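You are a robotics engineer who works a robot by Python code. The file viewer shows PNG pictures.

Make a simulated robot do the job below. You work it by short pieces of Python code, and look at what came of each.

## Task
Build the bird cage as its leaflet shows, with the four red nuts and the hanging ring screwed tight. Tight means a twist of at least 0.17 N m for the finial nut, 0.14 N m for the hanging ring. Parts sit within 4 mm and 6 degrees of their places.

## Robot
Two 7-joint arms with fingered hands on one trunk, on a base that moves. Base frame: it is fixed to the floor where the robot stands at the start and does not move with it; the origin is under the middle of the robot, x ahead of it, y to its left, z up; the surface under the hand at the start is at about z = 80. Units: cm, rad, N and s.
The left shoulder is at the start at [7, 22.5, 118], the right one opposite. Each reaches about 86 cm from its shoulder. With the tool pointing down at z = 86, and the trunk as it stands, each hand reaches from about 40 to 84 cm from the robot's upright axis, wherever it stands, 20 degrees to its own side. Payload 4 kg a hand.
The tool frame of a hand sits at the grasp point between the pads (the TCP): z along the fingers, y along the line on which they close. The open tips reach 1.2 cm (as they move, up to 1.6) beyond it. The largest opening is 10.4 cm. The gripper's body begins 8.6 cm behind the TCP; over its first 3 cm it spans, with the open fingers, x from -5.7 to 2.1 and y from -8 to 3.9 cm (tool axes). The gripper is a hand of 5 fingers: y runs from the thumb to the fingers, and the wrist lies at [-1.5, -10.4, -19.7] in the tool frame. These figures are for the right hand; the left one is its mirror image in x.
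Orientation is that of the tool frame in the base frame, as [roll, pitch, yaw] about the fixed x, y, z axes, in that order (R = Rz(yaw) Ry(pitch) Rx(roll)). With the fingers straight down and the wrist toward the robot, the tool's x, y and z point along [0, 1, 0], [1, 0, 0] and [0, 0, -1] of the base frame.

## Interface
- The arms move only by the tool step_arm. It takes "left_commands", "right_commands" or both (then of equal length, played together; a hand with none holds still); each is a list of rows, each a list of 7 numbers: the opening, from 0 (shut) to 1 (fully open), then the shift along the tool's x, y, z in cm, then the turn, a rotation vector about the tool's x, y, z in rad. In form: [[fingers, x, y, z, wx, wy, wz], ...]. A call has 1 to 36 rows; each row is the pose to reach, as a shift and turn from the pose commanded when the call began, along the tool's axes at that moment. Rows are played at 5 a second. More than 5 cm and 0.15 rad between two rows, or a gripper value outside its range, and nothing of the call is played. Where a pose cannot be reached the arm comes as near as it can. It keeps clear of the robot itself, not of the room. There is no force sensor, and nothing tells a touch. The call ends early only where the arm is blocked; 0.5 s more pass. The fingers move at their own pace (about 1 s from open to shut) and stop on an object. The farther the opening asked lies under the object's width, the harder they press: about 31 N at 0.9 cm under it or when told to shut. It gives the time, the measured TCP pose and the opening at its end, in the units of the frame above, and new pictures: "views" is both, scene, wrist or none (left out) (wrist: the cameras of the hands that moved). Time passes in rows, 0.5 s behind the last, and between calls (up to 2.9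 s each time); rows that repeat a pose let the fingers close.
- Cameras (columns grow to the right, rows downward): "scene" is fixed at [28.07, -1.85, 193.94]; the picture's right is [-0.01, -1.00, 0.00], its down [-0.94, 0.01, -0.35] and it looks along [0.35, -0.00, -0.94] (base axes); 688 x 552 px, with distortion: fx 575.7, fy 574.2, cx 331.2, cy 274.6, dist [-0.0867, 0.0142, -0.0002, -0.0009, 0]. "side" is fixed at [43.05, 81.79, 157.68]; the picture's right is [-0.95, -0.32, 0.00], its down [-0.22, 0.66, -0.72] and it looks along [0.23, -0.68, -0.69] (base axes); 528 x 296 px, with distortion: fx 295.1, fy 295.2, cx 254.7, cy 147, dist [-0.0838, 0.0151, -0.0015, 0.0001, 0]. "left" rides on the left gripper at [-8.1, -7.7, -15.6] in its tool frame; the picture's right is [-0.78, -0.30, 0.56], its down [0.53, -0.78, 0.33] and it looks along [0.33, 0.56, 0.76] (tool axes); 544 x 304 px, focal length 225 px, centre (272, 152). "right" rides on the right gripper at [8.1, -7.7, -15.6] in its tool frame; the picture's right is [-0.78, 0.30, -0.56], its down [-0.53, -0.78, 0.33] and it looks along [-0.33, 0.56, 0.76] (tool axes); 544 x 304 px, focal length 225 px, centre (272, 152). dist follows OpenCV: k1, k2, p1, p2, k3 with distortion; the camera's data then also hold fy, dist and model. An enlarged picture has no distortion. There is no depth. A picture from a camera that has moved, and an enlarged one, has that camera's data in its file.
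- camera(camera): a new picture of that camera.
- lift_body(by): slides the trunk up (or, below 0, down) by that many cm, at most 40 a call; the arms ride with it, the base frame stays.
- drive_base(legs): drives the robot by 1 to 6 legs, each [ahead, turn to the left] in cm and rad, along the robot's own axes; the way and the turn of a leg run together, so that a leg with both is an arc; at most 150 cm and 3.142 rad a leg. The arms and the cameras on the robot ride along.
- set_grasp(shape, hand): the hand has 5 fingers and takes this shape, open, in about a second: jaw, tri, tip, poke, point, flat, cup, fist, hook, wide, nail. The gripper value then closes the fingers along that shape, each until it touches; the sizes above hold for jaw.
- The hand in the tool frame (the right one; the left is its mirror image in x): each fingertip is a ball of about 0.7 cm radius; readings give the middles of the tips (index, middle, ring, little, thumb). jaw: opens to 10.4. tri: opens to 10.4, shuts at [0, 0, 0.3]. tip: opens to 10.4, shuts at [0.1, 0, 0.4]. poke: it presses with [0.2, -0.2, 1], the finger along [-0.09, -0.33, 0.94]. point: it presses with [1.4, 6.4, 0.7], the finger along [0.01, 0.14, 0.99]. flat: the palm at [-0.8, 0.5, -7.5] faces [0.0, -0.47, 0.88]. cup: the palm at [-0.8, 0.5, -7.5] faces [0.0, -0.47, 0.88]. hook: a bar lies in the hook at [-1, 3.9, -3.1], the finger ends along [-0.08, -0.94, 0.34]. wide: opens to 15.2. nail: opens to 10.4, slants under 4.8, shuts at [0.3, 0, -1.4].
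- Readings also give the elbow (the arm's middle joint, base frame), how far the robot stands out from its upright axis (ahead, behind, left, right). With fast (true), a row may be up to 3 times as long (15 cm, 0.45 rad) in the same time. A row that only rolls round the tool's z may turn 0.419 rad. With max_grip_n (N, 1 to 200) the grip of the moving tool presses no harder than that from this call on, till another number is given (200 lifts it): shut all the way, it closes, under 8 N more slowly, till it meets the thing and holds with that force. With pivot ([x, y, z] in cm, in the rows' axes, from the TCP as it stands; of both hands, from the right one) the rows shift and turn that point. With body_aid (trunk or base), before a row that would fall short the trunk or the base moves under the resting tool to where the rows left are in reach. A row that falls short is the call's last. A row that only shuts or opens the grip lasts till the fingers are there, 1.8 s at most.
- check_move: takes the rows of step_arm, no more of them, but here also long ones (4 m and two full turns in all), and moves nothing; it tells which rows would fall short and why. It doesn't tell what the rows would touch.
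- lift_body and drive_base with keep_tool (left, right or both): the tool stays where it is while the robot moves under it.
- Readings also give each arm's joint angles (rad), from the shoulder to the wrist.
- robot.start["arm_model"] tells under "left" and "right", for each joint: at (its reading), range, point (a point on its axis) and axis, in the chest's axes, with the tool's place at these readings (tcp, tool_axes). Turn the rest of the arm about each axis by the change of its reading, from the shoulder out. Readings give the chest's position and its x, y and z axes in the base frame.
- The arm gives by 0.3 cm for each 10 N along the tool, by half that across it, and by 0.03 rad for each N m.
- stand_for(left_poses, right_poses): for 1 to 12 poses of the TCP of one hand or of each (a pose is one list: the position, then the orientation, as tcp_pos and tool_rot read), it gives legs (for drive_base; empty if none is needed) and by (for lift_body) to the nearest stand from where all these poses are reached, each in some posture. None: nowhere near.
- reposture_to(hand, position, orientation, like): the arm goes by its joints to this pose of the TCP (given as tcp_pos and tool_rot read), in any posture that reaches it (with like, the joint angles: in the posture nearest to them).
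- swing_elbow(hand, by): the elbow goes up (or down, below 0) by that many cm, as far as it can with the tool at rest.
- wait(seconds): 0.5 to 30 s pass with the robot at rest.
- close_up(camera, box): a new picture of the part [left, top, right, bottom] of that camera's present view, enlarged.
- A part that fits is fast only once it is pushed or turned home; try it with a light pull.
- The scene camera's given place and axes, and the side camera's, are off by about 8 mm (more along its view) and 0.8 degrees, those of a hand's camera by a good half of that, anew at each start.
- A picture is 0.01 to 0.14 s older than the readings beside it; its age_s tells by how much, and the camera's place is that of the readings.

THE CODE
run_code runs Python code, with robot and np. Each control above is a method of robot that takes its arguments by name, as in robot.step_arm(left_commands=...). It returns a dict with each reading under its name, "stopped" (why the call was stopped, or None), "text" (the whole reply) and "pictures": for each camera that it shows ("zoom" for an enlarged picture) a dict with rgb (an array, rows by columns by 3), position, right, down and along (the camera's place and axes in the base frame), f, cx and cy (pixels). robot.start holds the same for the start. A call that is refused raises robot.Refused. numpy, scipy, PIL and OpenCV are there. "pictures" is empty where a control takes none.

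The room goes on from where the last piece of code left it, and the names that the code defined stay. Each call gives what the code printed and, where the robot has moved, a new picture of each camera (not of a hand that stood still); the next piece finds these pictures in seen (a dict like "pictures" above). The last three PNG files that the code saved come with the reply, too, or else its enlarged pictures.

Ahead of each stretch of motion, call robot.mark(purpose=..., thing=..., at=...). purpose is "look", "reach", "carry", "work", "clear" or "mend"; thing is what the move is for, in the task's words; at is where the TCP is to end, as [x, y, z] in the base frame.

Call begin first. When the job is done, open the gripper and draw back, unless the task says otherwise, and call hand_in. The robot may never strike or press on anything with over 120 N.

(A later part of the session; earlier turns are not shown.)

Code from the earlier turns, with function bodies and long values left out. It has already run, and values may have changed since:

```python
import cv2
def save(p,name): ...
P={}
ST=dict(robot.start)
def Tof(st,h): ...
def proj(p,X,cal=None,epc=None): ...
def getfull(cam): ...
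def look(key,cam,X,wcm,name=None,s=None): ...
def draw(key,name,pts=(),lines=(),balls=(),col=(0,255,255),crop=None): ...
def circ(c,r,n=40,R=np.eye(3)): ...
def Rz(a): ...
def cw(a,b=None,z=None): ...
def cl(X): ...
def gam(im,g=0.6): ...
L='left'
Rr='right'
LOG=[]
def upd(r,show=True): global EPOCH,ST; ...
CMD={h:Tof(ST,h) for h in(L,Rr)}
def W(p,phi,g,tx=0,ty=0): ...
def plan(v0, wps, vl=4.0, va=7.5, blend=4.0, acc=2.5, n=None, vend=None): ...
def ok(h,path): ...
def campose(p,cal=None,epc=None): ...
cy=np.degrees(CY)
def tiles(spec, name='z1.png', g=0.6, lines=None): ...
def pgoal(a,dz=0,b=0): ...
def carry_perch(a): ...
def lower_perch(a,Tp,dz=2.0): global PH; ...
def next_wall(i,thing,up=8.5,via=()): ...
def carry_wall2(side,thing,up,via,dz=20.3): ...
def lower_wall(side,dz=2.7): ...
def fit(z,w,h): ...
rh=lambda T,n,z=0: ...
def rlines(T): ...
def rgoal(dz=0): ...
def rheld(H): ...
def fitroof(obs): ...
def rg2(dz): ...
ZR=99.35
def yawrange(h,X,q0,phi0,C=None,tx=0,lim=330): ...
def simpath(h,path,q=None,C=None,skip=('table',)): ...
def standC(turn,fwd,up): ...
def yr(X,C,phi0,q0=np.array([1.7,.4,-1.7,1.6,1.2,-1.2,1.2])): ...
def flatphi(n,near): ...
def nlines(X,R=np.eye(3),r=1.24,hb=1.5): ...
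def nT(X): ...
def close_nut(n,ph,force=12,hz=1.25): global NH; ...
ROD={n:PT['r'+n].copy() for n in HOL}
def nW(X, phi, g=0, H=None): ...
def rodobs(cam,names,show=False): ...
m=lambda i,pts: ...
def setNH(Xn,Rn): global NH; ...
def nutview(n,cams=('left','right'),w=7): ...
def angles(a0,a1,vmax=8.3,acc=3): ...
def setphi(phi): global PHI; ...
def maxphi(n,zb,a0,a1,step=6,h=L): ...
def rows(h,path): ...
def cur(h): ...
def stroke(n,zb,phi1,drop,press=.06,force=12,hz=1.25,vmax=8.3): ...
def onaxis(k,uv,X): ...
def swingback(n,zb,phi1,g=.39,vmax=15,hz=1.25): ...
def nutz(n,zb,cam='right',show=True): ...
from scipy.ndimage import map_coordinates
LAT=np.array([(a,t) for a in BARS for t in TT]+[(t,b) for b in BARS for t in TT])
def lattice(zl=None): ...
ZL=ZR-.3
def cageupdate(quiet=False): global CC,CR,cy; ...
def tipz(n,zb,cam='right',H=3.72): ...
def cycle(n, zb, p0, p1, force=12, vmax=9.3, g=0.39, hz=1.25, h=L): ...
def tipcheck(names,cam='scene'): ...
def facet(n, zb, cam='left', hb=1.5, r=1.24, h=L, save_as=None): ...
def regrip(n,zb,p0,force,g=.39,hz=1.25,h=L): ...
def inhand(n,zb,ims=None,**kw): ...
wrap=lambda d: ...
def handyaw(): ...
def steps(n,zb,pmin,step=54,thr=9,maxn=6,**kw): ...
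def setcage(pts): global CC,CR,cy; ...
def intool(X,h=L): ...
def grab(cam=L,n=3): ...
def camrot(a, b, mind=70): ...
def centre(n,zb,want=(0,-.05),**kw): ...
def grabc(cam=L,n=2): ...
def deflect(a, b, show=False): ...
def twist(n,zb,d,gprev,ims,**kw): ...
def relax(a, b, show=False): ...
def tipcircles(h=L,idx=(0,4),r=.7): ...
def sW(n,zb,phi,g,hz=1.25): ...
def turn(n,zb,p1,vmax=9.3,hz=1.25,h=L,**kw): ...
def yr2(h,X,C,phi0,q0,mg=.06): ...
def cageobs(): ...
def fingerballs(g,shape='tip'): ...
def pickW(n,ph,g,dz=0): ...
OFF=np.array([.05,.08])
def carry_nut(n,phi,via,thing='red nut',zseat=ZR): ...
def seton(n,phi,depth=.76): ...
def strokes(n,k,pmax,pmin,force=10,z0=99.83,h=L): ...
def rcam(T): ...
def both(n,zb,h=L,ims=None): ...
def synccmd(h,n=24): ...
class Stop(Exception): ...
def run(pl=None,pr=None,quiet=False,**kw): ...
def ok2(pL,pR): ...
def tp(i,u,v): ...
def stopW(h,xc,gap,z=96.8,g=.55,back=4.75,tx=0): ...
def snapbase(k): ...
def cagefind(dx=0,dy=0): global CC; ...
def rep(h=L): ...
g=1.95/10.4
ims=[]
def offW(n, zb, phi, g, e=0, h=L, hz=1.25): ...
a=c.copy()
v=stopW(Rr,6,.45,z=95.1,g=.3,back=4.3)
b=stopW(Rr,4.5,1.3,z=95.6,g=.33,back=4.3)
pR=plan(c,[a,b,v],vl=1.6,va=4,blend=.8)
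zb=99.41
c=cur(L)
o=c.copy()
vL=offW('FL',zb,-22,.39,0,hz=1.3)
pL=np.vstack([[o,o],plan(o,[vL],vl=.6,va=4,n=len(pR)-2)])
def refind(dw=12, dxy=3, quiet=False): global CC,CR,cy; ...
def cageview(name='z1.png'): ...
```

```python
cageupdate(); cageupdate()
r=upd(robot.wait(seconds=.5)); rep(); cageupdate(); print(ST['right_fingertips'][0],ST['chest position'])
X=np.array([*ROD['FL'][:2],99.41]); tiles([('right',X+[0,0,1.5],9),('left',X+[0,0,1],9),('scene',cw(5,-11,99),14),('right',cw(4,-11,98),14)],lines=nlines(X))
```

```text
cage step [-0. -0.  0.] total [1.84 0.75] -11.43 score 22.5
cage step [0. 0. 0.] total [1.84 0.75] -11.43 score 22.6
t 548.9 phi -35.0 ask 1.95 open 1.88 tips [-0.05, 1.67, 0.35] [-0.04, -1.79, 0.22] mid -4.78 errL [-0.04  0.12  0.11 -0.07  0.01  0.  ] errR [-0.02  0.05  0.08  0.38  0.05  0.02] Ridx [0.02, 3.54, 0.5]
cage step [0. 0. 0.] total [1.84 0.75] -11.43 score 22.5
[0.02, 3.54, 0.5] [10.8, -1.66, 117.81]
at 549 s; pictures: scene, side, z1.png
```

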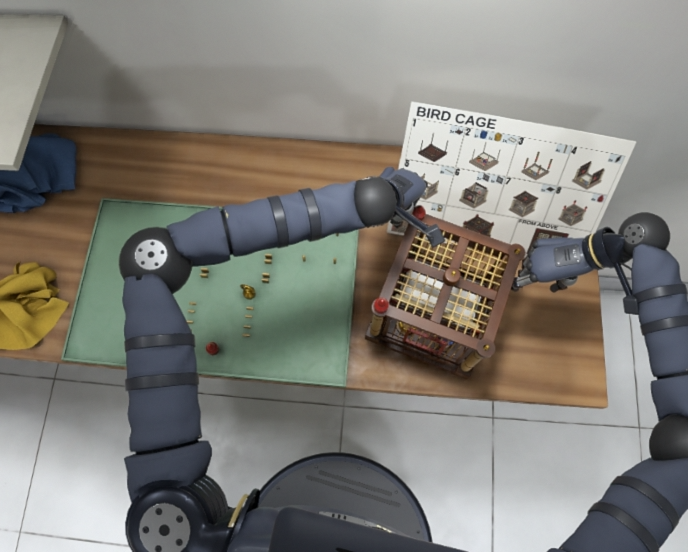

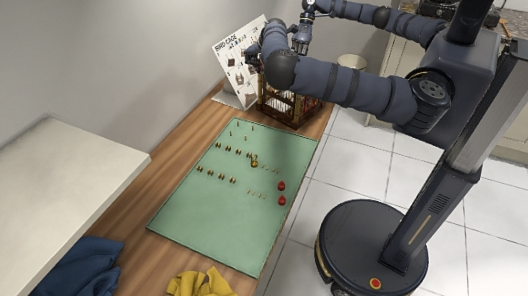

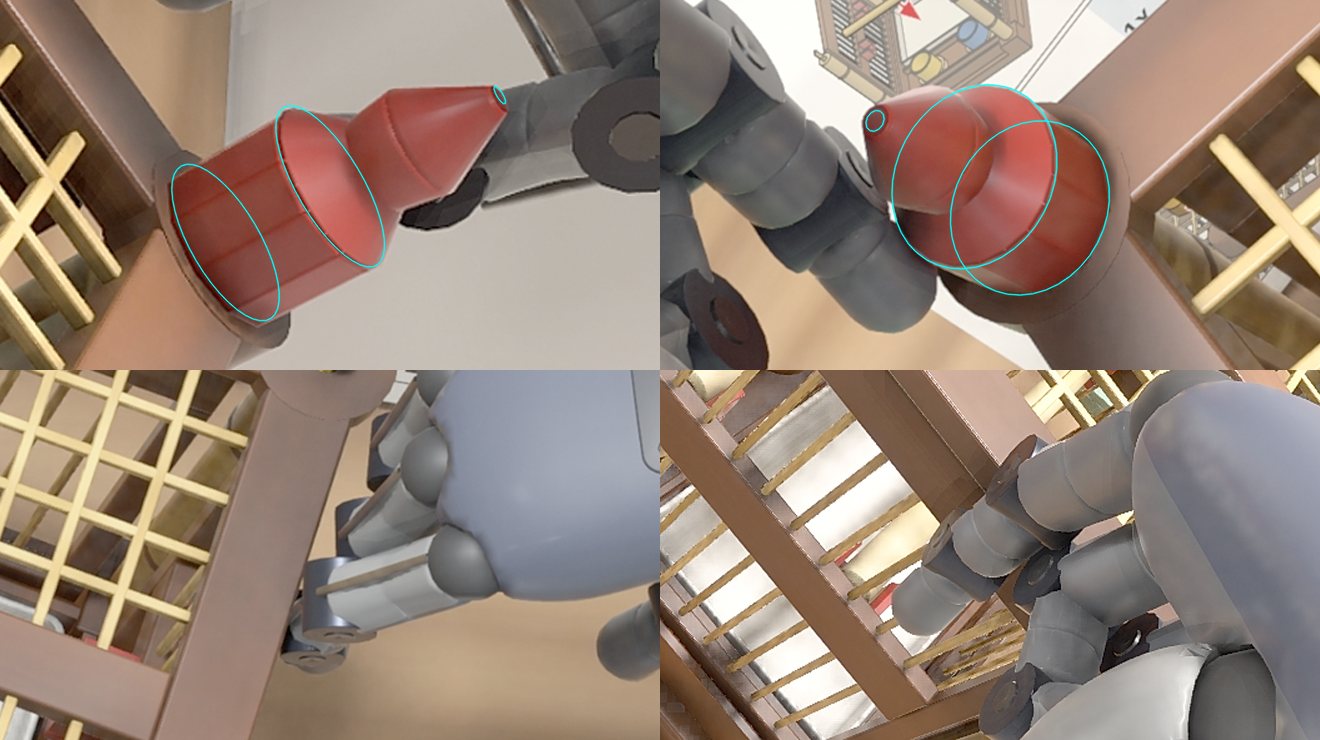

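```python
ims=[]; f=facet('FL',zb,'right',save_as=ims); print(f,facet('FL',zb,'left',save_as=ims))
fl=f[0]-18+36*np.round((-20-(f[0]-18))/36); print('flats',fl)
c=cur(Rr); a=c.copy(); a[:2]-=.8*CR[:2,1]; v=stopW(Rr,7.2,.35,z=95.0,g=.5,back=4.6); b=stopW(Rr,6.9,1.1,z=95.3,g=.5,back=4.6)
pR=plan(c,[a,b,v],vl=1.2,va=5,blend=.5)
c=cur(L); o=c.copy(); o[6]=.39; vL=offW('FL',zb,fl,.39,0,hz=1.3); pL=np.vstack([[o,o],plan(o,[vL],vl=.8,va=5,n=len(pR)-2)])
print(pR.round(1)); print(pL.round(1))
robot.mark(purpose='mend',thing='bird cage',at=list(map(float,v[:3])))
if ok2(pL,pR):
    run(pL,pR,quiet=True); rep(); cageupdate()
    X=np.array([*ROD['FL'][:2],99.41]); tiles([('right',X+[0,0,1.5],9),('left',X+[0,0,1],9),('scene',cw(7.5,-11,99),10),('right',cw(7.5,-11,98.5),10)],lines=nlines(X))
```

```text
(np.float64(23.2), np.float64(0.48), [0.09, 0.09]) (np.float64(23.6), np.float64(0.34), [0.08, 0.01])
flats -30.8
[[ 61.6 -38.5  96.8  88.2   0.    0.    0.6]
 [ 61.5 -39.   96.6  85.7   0.    0.    0.5]
 [ 61.8 -39.2  96.3  81.    0.    0.    0.5]
 [ 62.  -39.4  96.   76.3   0.    0.    0.5]
 [ 62.3 -39.7  95.6  71.5   0.    0.    0.5]
 [ 62.5 -39.8  95.3  67.7   0.    0.    0.5]
 [ 62.9 -39.5  95.1  67.1   0.    0.    0.5]
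 [ 63.1 -39.3  95.   67.1   0.    0.    0.5]]
[[ 74.5 -14.5 100.7 -35.    0.    0.    0.4]
 [ 74.5 -14.5 100.7 -35.    0.    0.    0.4]
 [ 74.5 -14.8 100.7 -34.6   0.    0.    0.4]
 [ 74.6 -15.3 100.7 -33.8   0.    0.    0.4]
 [ 74.7 -16.1 100.7 -32.6   0.    0.    0.4]
 [ 74.8 -16.7 100.7 -31.6   0.    0.    0.4]
 [ 74.9 -17.  100.7 -31.    0.    0.    0.4]
 [ 74.9 -17.2 100.7 -30.8   0.    0.    0.4]]
t 551.0 phi -30.8 ask 4.06 open 3.89 tips [-0.1, 2.85, 0.39] [0.02, -2.84, 0.3] mid -4.78 errL [-0.08 -0.   -0.04 -0.13  0.45 -0.19] errR [ 0.02 -0.1  -0.05  0.14 -0.06 -0.06] Ridx [0.01, 3.3, 0.41]
cage step [-0.   -0.   -0.01] total [1.84 0.75] -11.44 score 23.8
at 551 s; pictures: scene, right, left, side, z1.png
```

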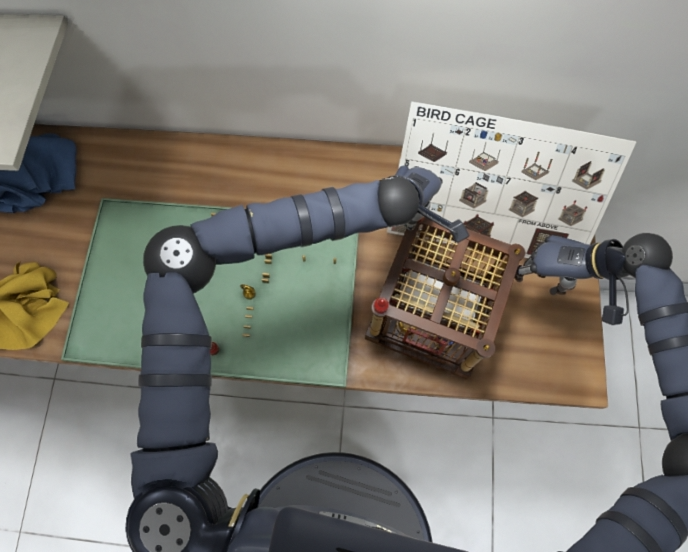

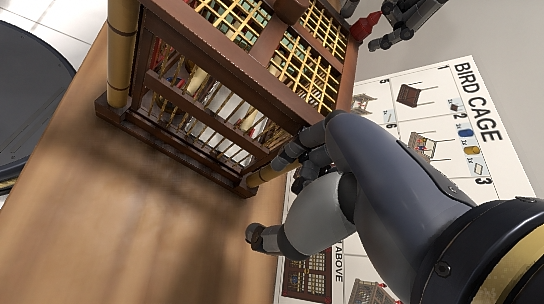

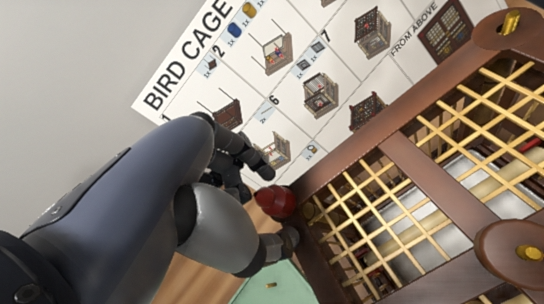

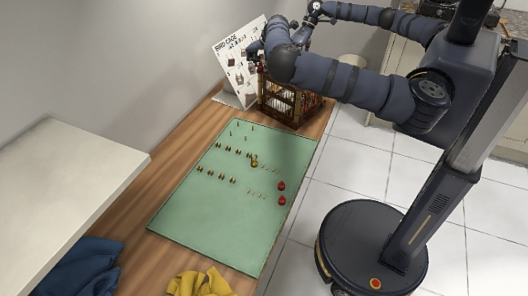

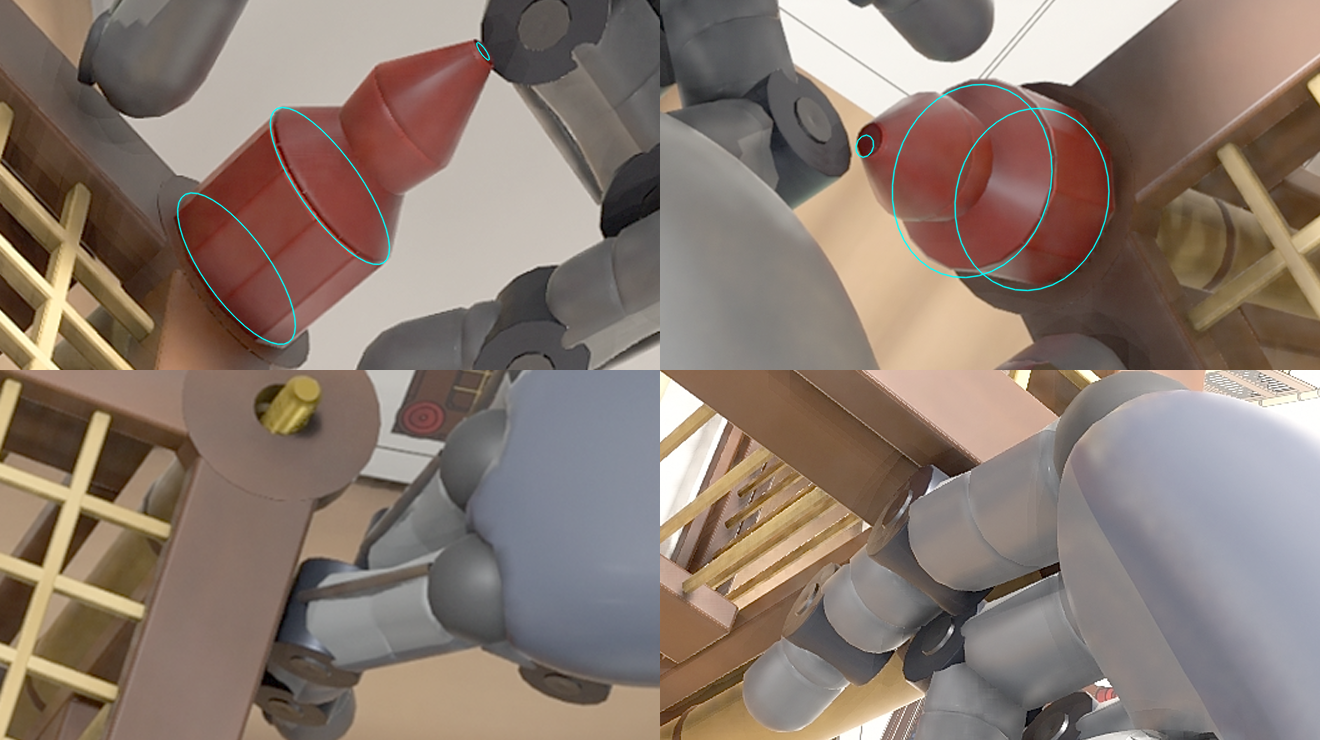

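```python
robot.mark(purpose='work',thing='red nut',at=[float(ROD['FL'][0]),float(ROD['FL'][1]),100.7])
c=cur(Rr); d1=np.r_[CR@[.7,.1,0],0,0,0,0]; d2=np.r_[CR@[.7,.38,0],0,0,0,0]
run(pr=[c+d1,c+d2],quiet=True); rep(); cageupdate()
ph=-26; g=1.6/10.4
v=offW('FL',zb,ph,.39,.15,hz=1.3); w=v.copy(); w[6]=g
G0=grabc(L); 
run(pl=[v,w,w,w,w,w],quiet=True); rep(); cageupdate(); ims=[]; both('FL',zb,ims=ims)
X=np.array([*ROD['FL'][:2],99.41]); tiles([('right',X+[0,0,1.5],7),('left',X+[0,0,1],7),('scene',cw(7.5,-11,99),10),('right',cw(7.5,-11,98.5),10)],lines=nlines(X))
```

```text
t 551.7 phi -30.8 ask 4.06 open 3.89 tips [-0.1, 2.85, 0.39] [0.02, -2.84, 0.3] mid -4.78 errL [ 0.05 -0.11  0.11 -0.13  0.45 -0.19] errR [-0.12 -0.17  0.15  0.69 -0.36 -0.01] Ridx [-0.09, 3.23, 0.38]
cage step [0.01 0.01 0.03] total [1.85 0.76] -11.41 score 23.6
t 554.0 phi -26.0 ask 1.6 open 1.69 tips [-0.12, 1.28, 0.3] [-0.08, -1.49, 0.28] mid -5.58 errL [-0.24 -0.2   0.   -0.09 -0.18 -0.12] errR [-0.17 -0.09 -0.15  0.16 -0.01 -0.06] Ridx [0.09, 3.22, 0.42]
cage step [0.13 0.25 1.11] total [1.98 1.01] -10.3 score 22.5
phi -26 own (np.float64(14.7), np.float64(0.09), [0.19, -0.15]) other (np.float64(22.8), np.float64(0.32), [-0.02, -0.06]) inhand 4.7 12.8 err [-0.24 -0.2   0.   -0.09 -0.18 -0.12] [[-0.12, 1.28], [-0.08, -1.49]]
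at 554 s; pictures: scene, right, left, side, z1.png
```

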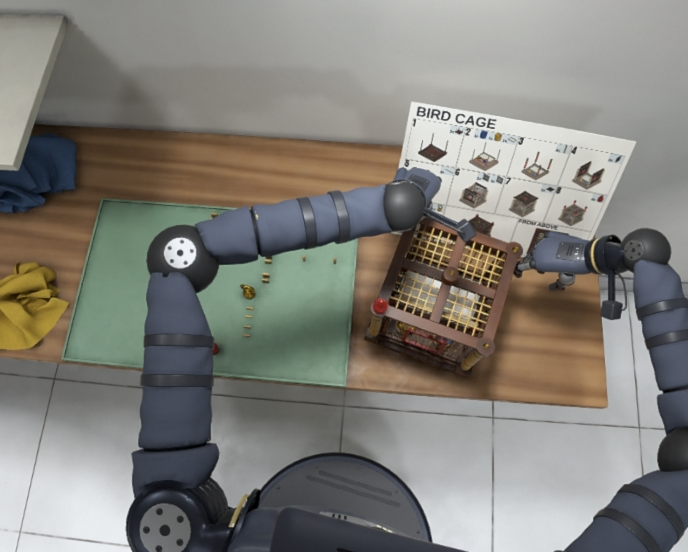

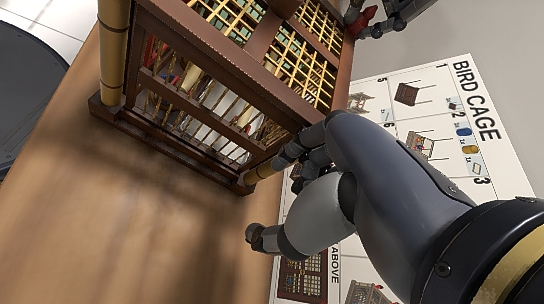

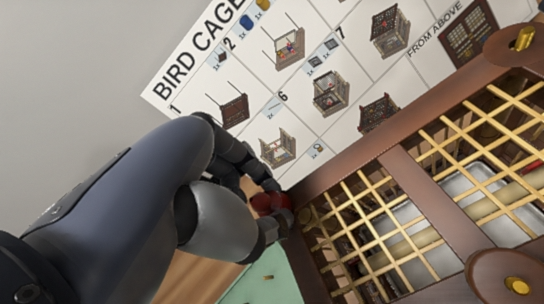

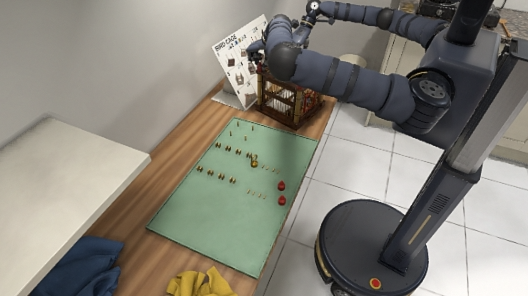

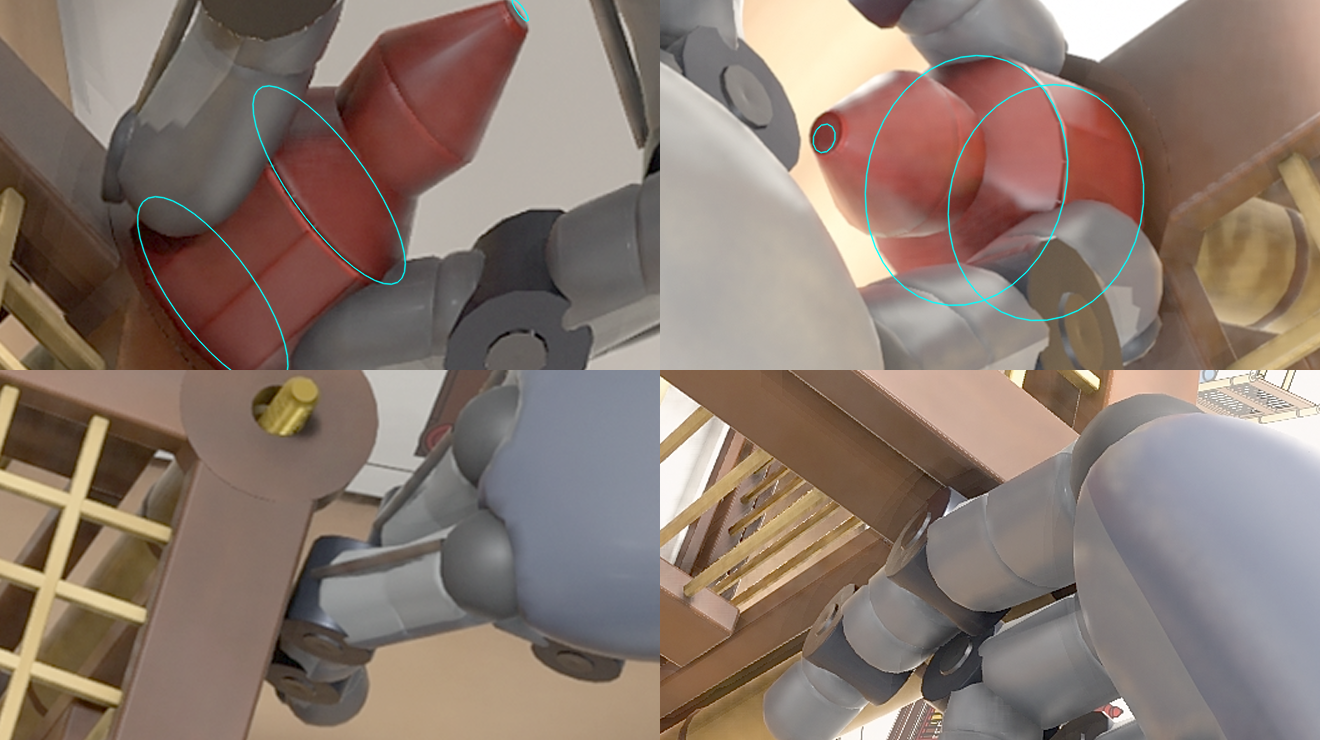

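```python
r=upd(robot.wait(seconds=.5)); rep(); cageupdate()
T=Tof(ST,L); print('nut in tool',(np.linalg.inv(T)@[*ROD['FL'][:2],100.3,1]).round(2))
def tipl(h):
    T=Tof(ST,h); out=[]
    for i in(0,4):
        Xw=T[:3,:3]@ST[h+'_fingertips'][i]+T[:3,3]; out.append(Xw)
    return out
def ballc(Xw,cam,r=.7):
    o=campose(getfull(cam))[1]; z=(Xw-o)/np.linalg.norm(Xw-o); x=np.cross(z,[0,0,1]); x/=np.linalg.norm(x); return circ(Xw,r,30,np.c_[x,np.cross(z,x),z])
X=np.array([*ROD['FL'][:2],99.41])
for j,cam in enumerate(('right','left','side')):
    look('q',cam,X+[0,0,1.2],6.5,s=2); P['q']['rgb']=gam(P['q']['rgb'],.5); save(draw('q',None,lines=[ballc(x,cam) for x in tipl(L)]+[circ(X+[0,0,1.5],1.24,40)]),'z%d.png'%(j+1))
```

```text
t 554.5 phi -26.0 ask 1.6 open 1.55 tips [-0.08, 1.21, 0.25] [-0.09, -1.49, 0.35] mid -5.58 errL [-0.23 -0.17 -0.01 -0.09 -0.18 -0.12] errR [-0.18 -0.09 -0.15  0.16 -0.01 -0.06] Ridx [0.09, 3.22, 0.42]
cage step [0.   0.   0.01] total [1.98 1.02] -10.29 score 22.4
nut in tool [ 0.51 -0.13  0.4   1.  ]
at 555 s; pictures: scene, side, z1.png, z2.png, z3.png
```

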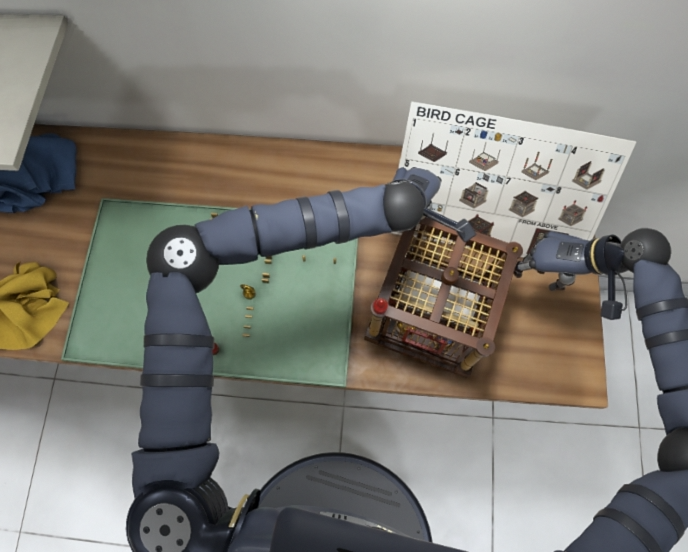

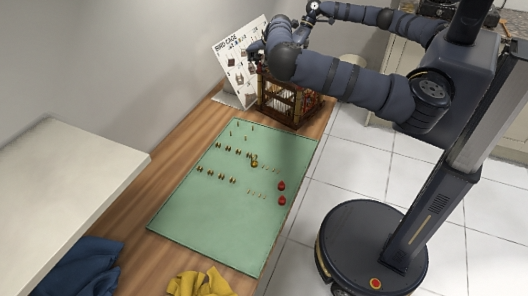

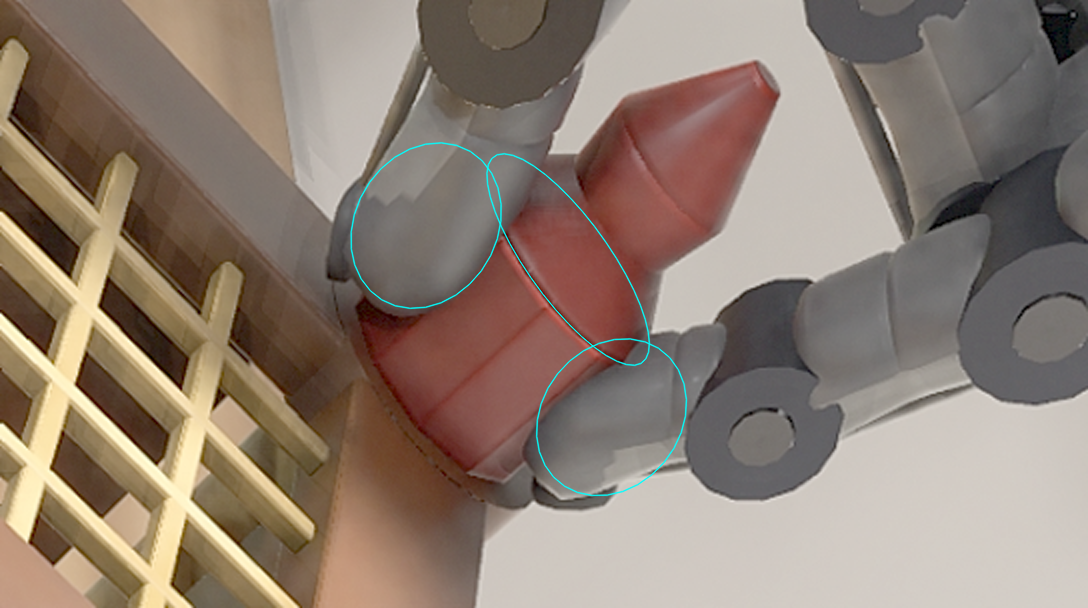

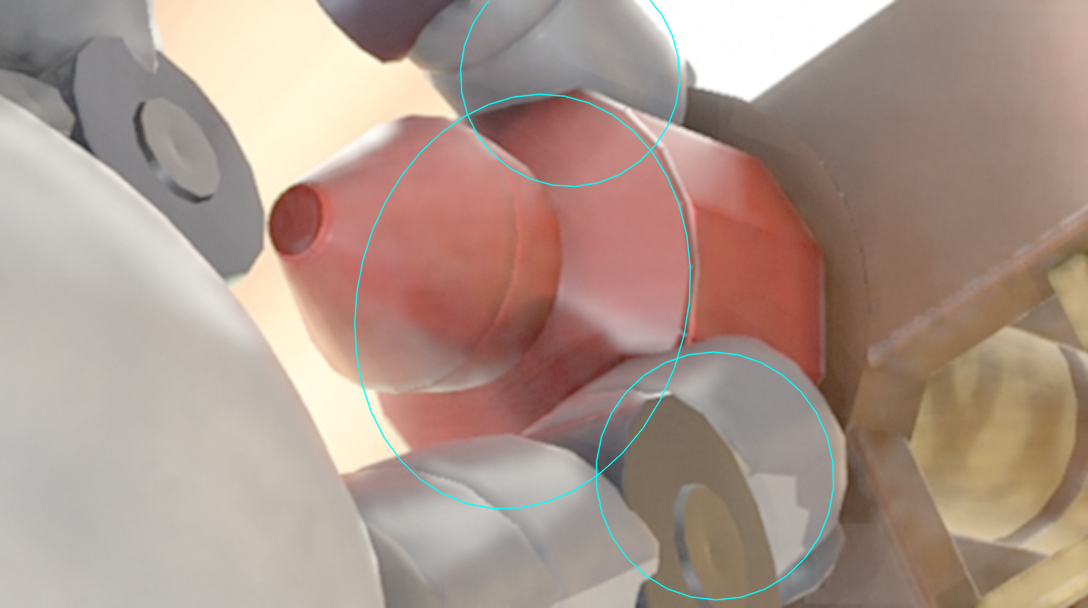

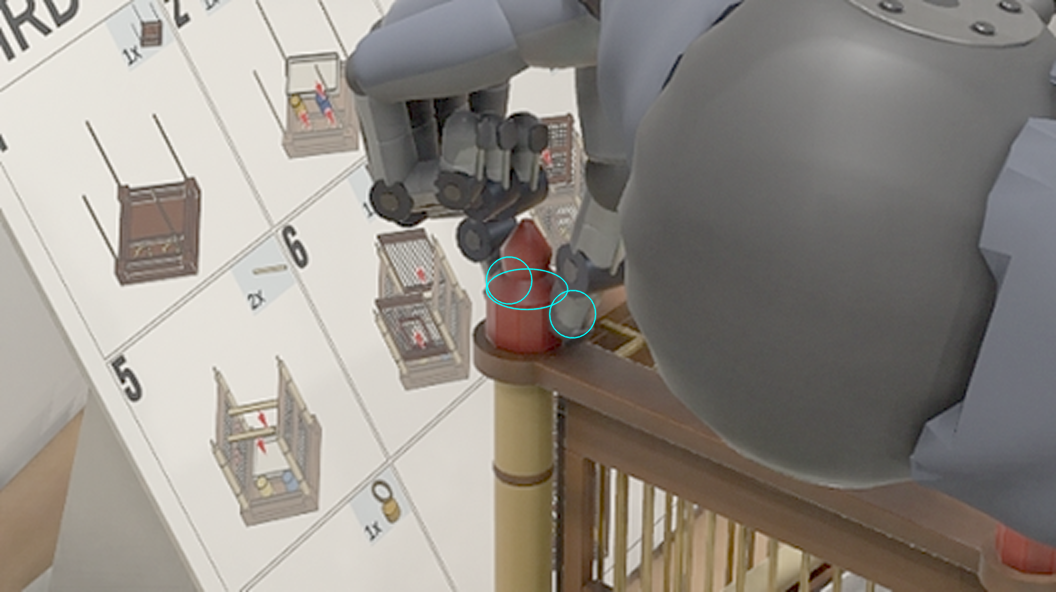

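```python
for l in LOG[-60:]:
    if l['time_s']>400: print(l['time_s'],l['left_opening'],l['left_fingertips'][1][2],end=' | ')
print()
G1=grabc(L); R1=grabc(Rr); v=cur(L).copy(); v[6]=.36
run(pl=[v],quiet=True); rep(); cageupdate(); G2=grabc(L); R2=grabc(Rr)
print('left give',relax(G2,G1)); ims=[]; both('FL',zb,ims=ims); save(np.hstack(ims),'z1.png')
print('stop in cage',cl(CMD[Rr][:3,3]).round(2))
```

```text
401.6 4.27 0.38 | 402.5 4.29 0.38 | 403.4 9.3 -4.31 | 405.3 3.8 -4.68 | 407.3 1.94 -4.86 | 409.0 1.1 -5.92 | 410.6 4.39 -4.7 | 415.1 3.76 -4.7 | 419.4 1.88 -5.17 | 423.7 1.83 -5.89 | 425.5 1.82 -5.89 | 431.8 1.82 -5.88 | 438.5 1.79 -5.15 | 444.4 1.65 -5.81 | 451.5 1.94 -5.22 | 457.8 1.84 -5.96 | 464.9 1.94 -5.28 | 471.4 2.0 -5.86 | 478.1 2.0 -5.2 | 484.0 1.74 -5.89 | 490.3 1.69 -4.87 | 495.7 1.53 -5.93 | 496.6 1.53 -5.93 | 500.7 1.47 -5.93 | 504.4 4.1 -4.68 | 505.7 4.11 -4.68 | 506.6 4.11 -4.68 | 507.3 3.22 -4.68 | 511.4 0.02 -4.72 | 516.5 3.56 -4.7 | 518.1 3.87 -4.7 | 519.8 3.88 -4.7 | 524.7 3.87 -4.66 | 526.4 3.88 -4.71 | 528.1 3.88 -4.71 | 532.7 0.65 -4.64 | 534.5 0.01 -5.62 | 536.5 3.71 -4.82 | 537.5 2.49 -4.71 | 540.6 1.88 -4.8 | 548.9 1.88 -4.78 | 551.0 3.89 -4.78 | 551.7 3.89 -4.78 | 554.0 1.69 -5.58 | 554.5 1.55 -5.58 | 
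t 556.0 phi -26.0 ask 3.74 open 3.9 tips [0.07, 2.64, 0.36] [0.02, -2.71, 0.3] mid -4.79 errL [ 0.02 -0.08 -0.02 -0.07 -0.13 -0.12] errR [-0.14 -0.05 -0.15  0.16 -0.01 -0.06] Ridx [0.09, 3.22, 0.42]
cage step [ 0. -0. -0.] total [1.98 1.02] -10.29 score 22.6
left give (array([-0.165, -0.072,  0.002]), array([-0.24 , -0.112,  0.006]))
phi -26 own (np.float64(25.1), np.float64(0.1), [0.05, -0.06]) other (np.float64(24.1), np.float64(0.49), [-0.03, -0.04]) inhand 15.1 14.1 err [ 0.02 -0.08 -0.02 -0.07 -0.13 -0.12] [[0.07, 2.64], [0.02, -2.71]]
stop in cage [  7.57 -15.62  95.  ]
at 556 s; pictures: scene, left, side, z1.png
```

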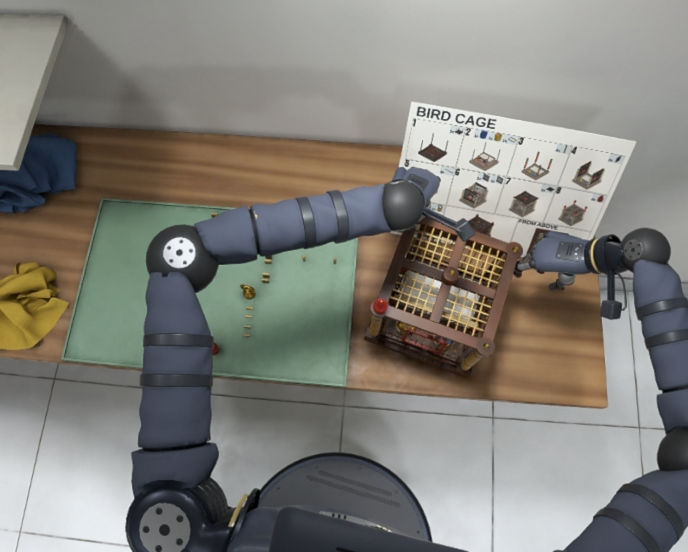

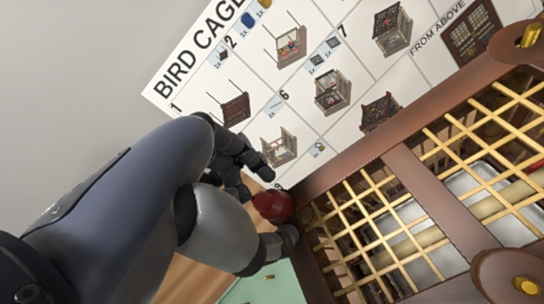

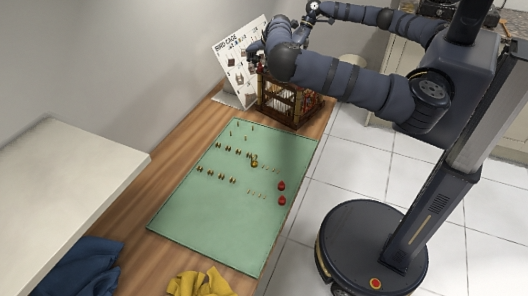

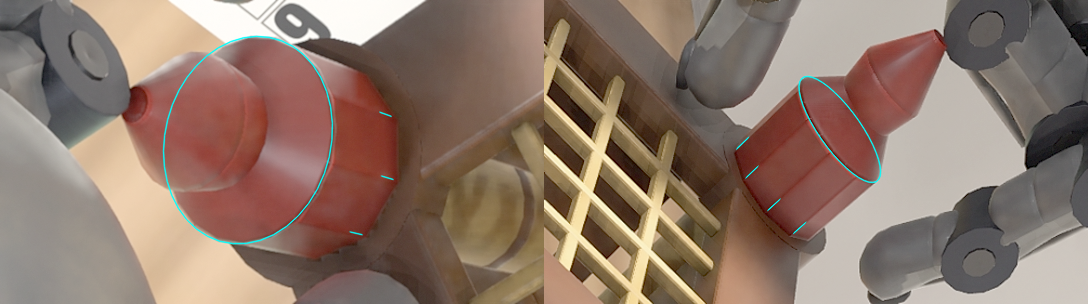

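```python
def nutang(n,zb,cam,k=3):
    z=0; 
    for i in range(k): f=facet(n,zb,cam); z+=f[1]*np.exp(10j*np.radians(f[0]))
    a=np.degrees(np.angle(z))/10%36; return round(a,1),round((a-cy)%36,1),round(abs(z)/k,2)
def twistrows(n,zb,ph0,h=L,e=.35,ask=1.45,rot=28,d=.9,nclose=3,nrot=4,hz=1.3,dirn=None):
    g=ask/10.4; v=offW(n,zb,ph0,g,e,h,hz); a=np.radians(ph0-rot*.7-90) if dirn is None else np.radians(dirn)
    out=[v]*nclose
    for s in np.linspace(0,1,nrot+1)[1:]:
        w=offW(n,zb,ph0-rot*s,g,e,h,hz); w[:2]+=d*s*np.array([np.cos(a),np.sin(a)]); out.append(w)
    return np.array(out)
A0=nutang('FL',zb,'right'); print(A0)
ph0=6; c=cur(L); v=offW('FL',zb,ph0,.35,.35,hz=1.3); pL=plan(c,[v],va=8.3,acc=1.5)
cR=cur(Rr); vR=cR.copy(); vR[:2]+=CR[:2,:2]@[.1,.36]; pR=plan(cR,[vR],n=len(pL))
run(pL,pR,quiet=True); rep(); cageupdate(); G0=grabc(L); R0_=grabc(Rr)
pL=twistrows('FL',zb,ph0,dirn=cy-94); print(pL.round(2))
if ok(L,pL):
    run(pL,quiet=True); rep(); G1=grabc(L); R1=grabc(Rr); cageupdate(); print(nutang('FL',zb,'right'),'right give',relax(R0_,R1))
    print('nut in tool',(np.linalg.inv(CMD[L])@[*ROD['FL'][:2],100.3,1]).round(2))
    X=np.array([*ROD['FL'][:2],99.41]); tiles([('right',X+[0,0,1.5],7),('left',X+[0,0,1],7),('scene',cw(7.5,-11,99),10),('side',X+[0,0,1],12)])
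```

```text
(np.float64(24.2), np.float64(10.0), np.float64(0.5))
t 558.2 phi 6.0 ask 3.64 open 3.73 tips [-0.12, 2.63, 0.44] [-0.03, -2.64, 0.26] mid -4.81 errL [ 0.11 -0.   -0.01  0.02 -0.15 -0.2 ] errR [-0.    0.02 -0.11  0.54  0.02 -0.01] Ridx [-0.04, 3.21, 0.47]
cage step [0.05 0.18 0.67] total [2.04 1.19] -9.62 score 16.6
[[ 74.9  -15.97 100.71   6.     0.     0.     0.14]
 [ 74.9  -15.97 100.71   6.     0.     0.     0.14]
 [ 74.9  -15.97 100.71   6.     0.     0.     0.14]
 [ 74.85 -16.18 100.71  -1.     0.     0.     0.14]
 [ 74.8  -16.4  100.71  -8.     0.     0.     0.14]
 [ 74.75 -16.62 100.71 -15.     0.     0.     0.14]
 [ 74.7  -16.85 100.71 -22.     0.     0.     0.14]]
t 560.2 phi -22.0 ask 1.45 open 1.18 tips [-0.03, 1.37, 0.41] [0.05, -1.57, 0.26] mid -4.74 errL [ 0.37  0.73  0.4   0.31 -0.47  0.81] errR [-0.29 -0.34  0.63  1.71 -1.04 -0.17] Ridx [0.16, 2.84, 0.57]
cage step [ 0.45 -0.43 -2.06] total [2.49 0.76] -11.69 score 9.7
(np.float64(16.8), np.float64(4.0), np.float64(0.24)) right give (array([-0.293,  0.049, -0.031]), array([-0.009,  0.086,  0.115]))
nut in tool [-0.07  0.88  0.41  1.  ]
at 563 s; pictures: scene, left, side, z1.png
```

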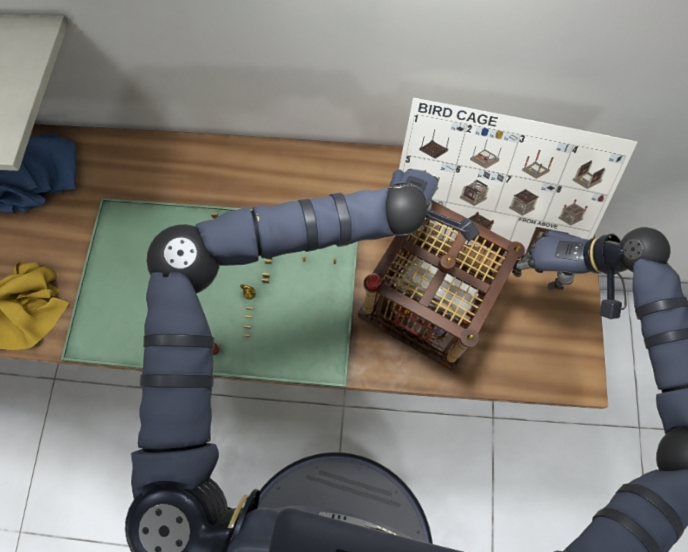

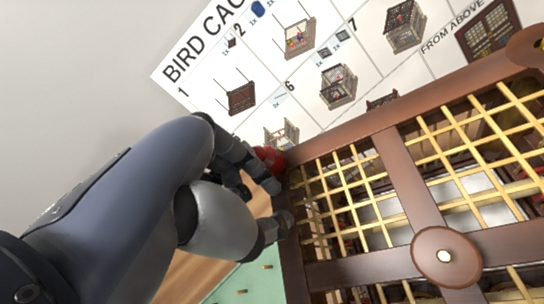

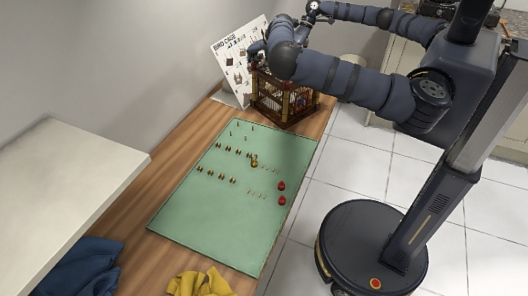

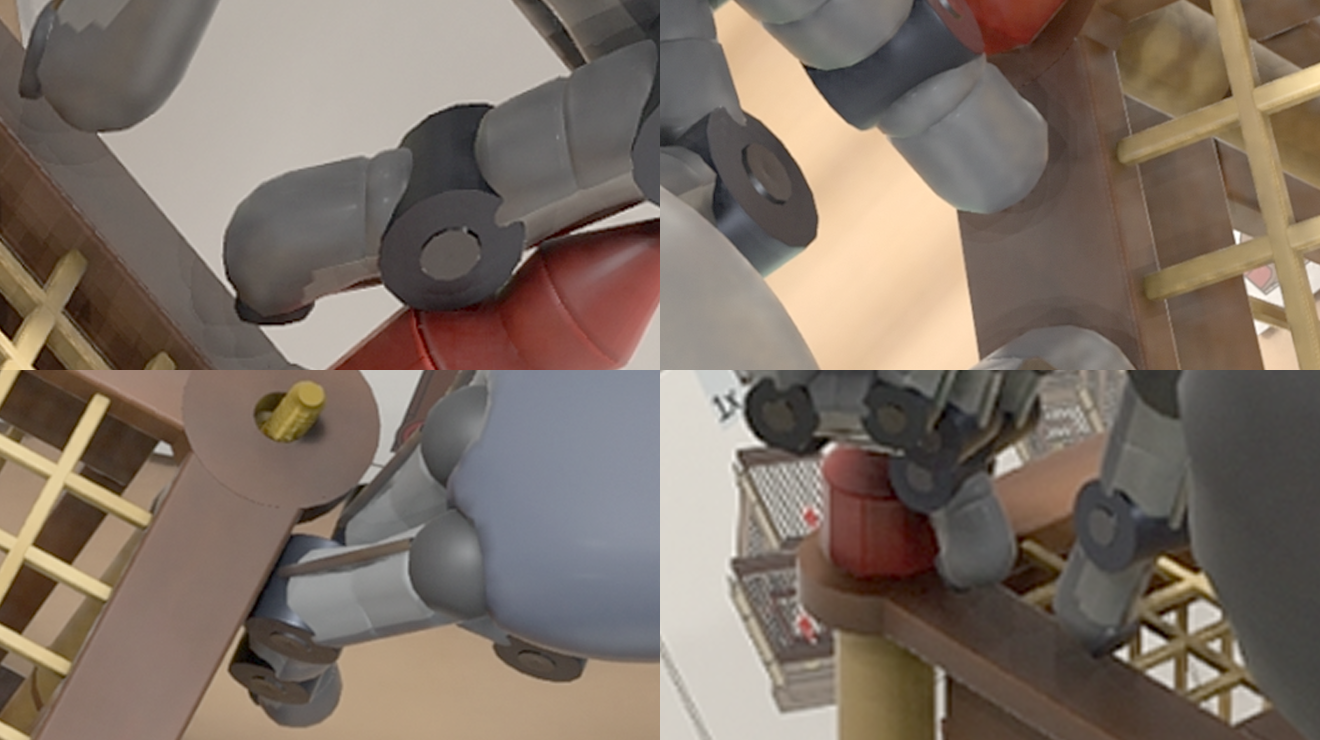

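```python
refind(16,3); print(ROD,cy); r=upd(robot.wait(seconds=.5)); rep(); cageupdate(); cageview()
print('nut in tool',(np.linalg.inv(CMD[L])@[*ROD['FL'][:2],100.3,1]).round(2),'stop in cage',cl(CMD[Rr][:3,3]).round(2))
look('c3','side',cw(5,5,88),50,s=2.5); save(cv2.resize(gam(P['c3']['rgb'],.6),None,fx=2.4,fy=2.4,interpolation=cv2.INTER_CUBIC),'z2.png')
a=robot.start['pictures']['scene']['rgb']; b=getfull('scene')['rgb']; im=np.dstack([a[...,1],b[...,1],b[...,1]])[80:290,370:660]; save(cv2.resize(im,None,fx=4,fy=4,interpolation=cv2.INTER_CUBIC),'z3.png')
```

```text
cage step [0.02 0.04 0.31] total [4.3 1.4] -20.38 score 17.9
{'FL': array([ 77.912, -18.528, 100.518]), 'FR': array([ 67.874, -34.585, 100.515]), 'NL': array([ 61.937,  -8.462, 100.518]), 'NR': array([ 51.796, -24.561, 100.517]), 'C': array([ 64.974, -21.534, 102.505])} -31.89659674830654
t 563.1 phi -22.0 ask 1.45 open 1.45 tips [-0.03, 1.37, 0.41] [0.05, -1.57, 0.26] mid -4.74 errL [-0.06  0.03  0.06  0.18 -0.17 -0.05] errR [-0.09 -0.09 -0.07  0.38  0.21 -0.01] Ridx [-0.06, 3.17, 0.43]
cage step [ 0.02  0.01 -0.02] total [4.32 1.41] -20.4 score 17.9
nut in tool [-0.34  3.63  0.41  1.  ] stop in cage [  8.45 -15.25  95.  ]
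at 563 s; pictures: scene, side, z1.png, z2.png, z3.png
```

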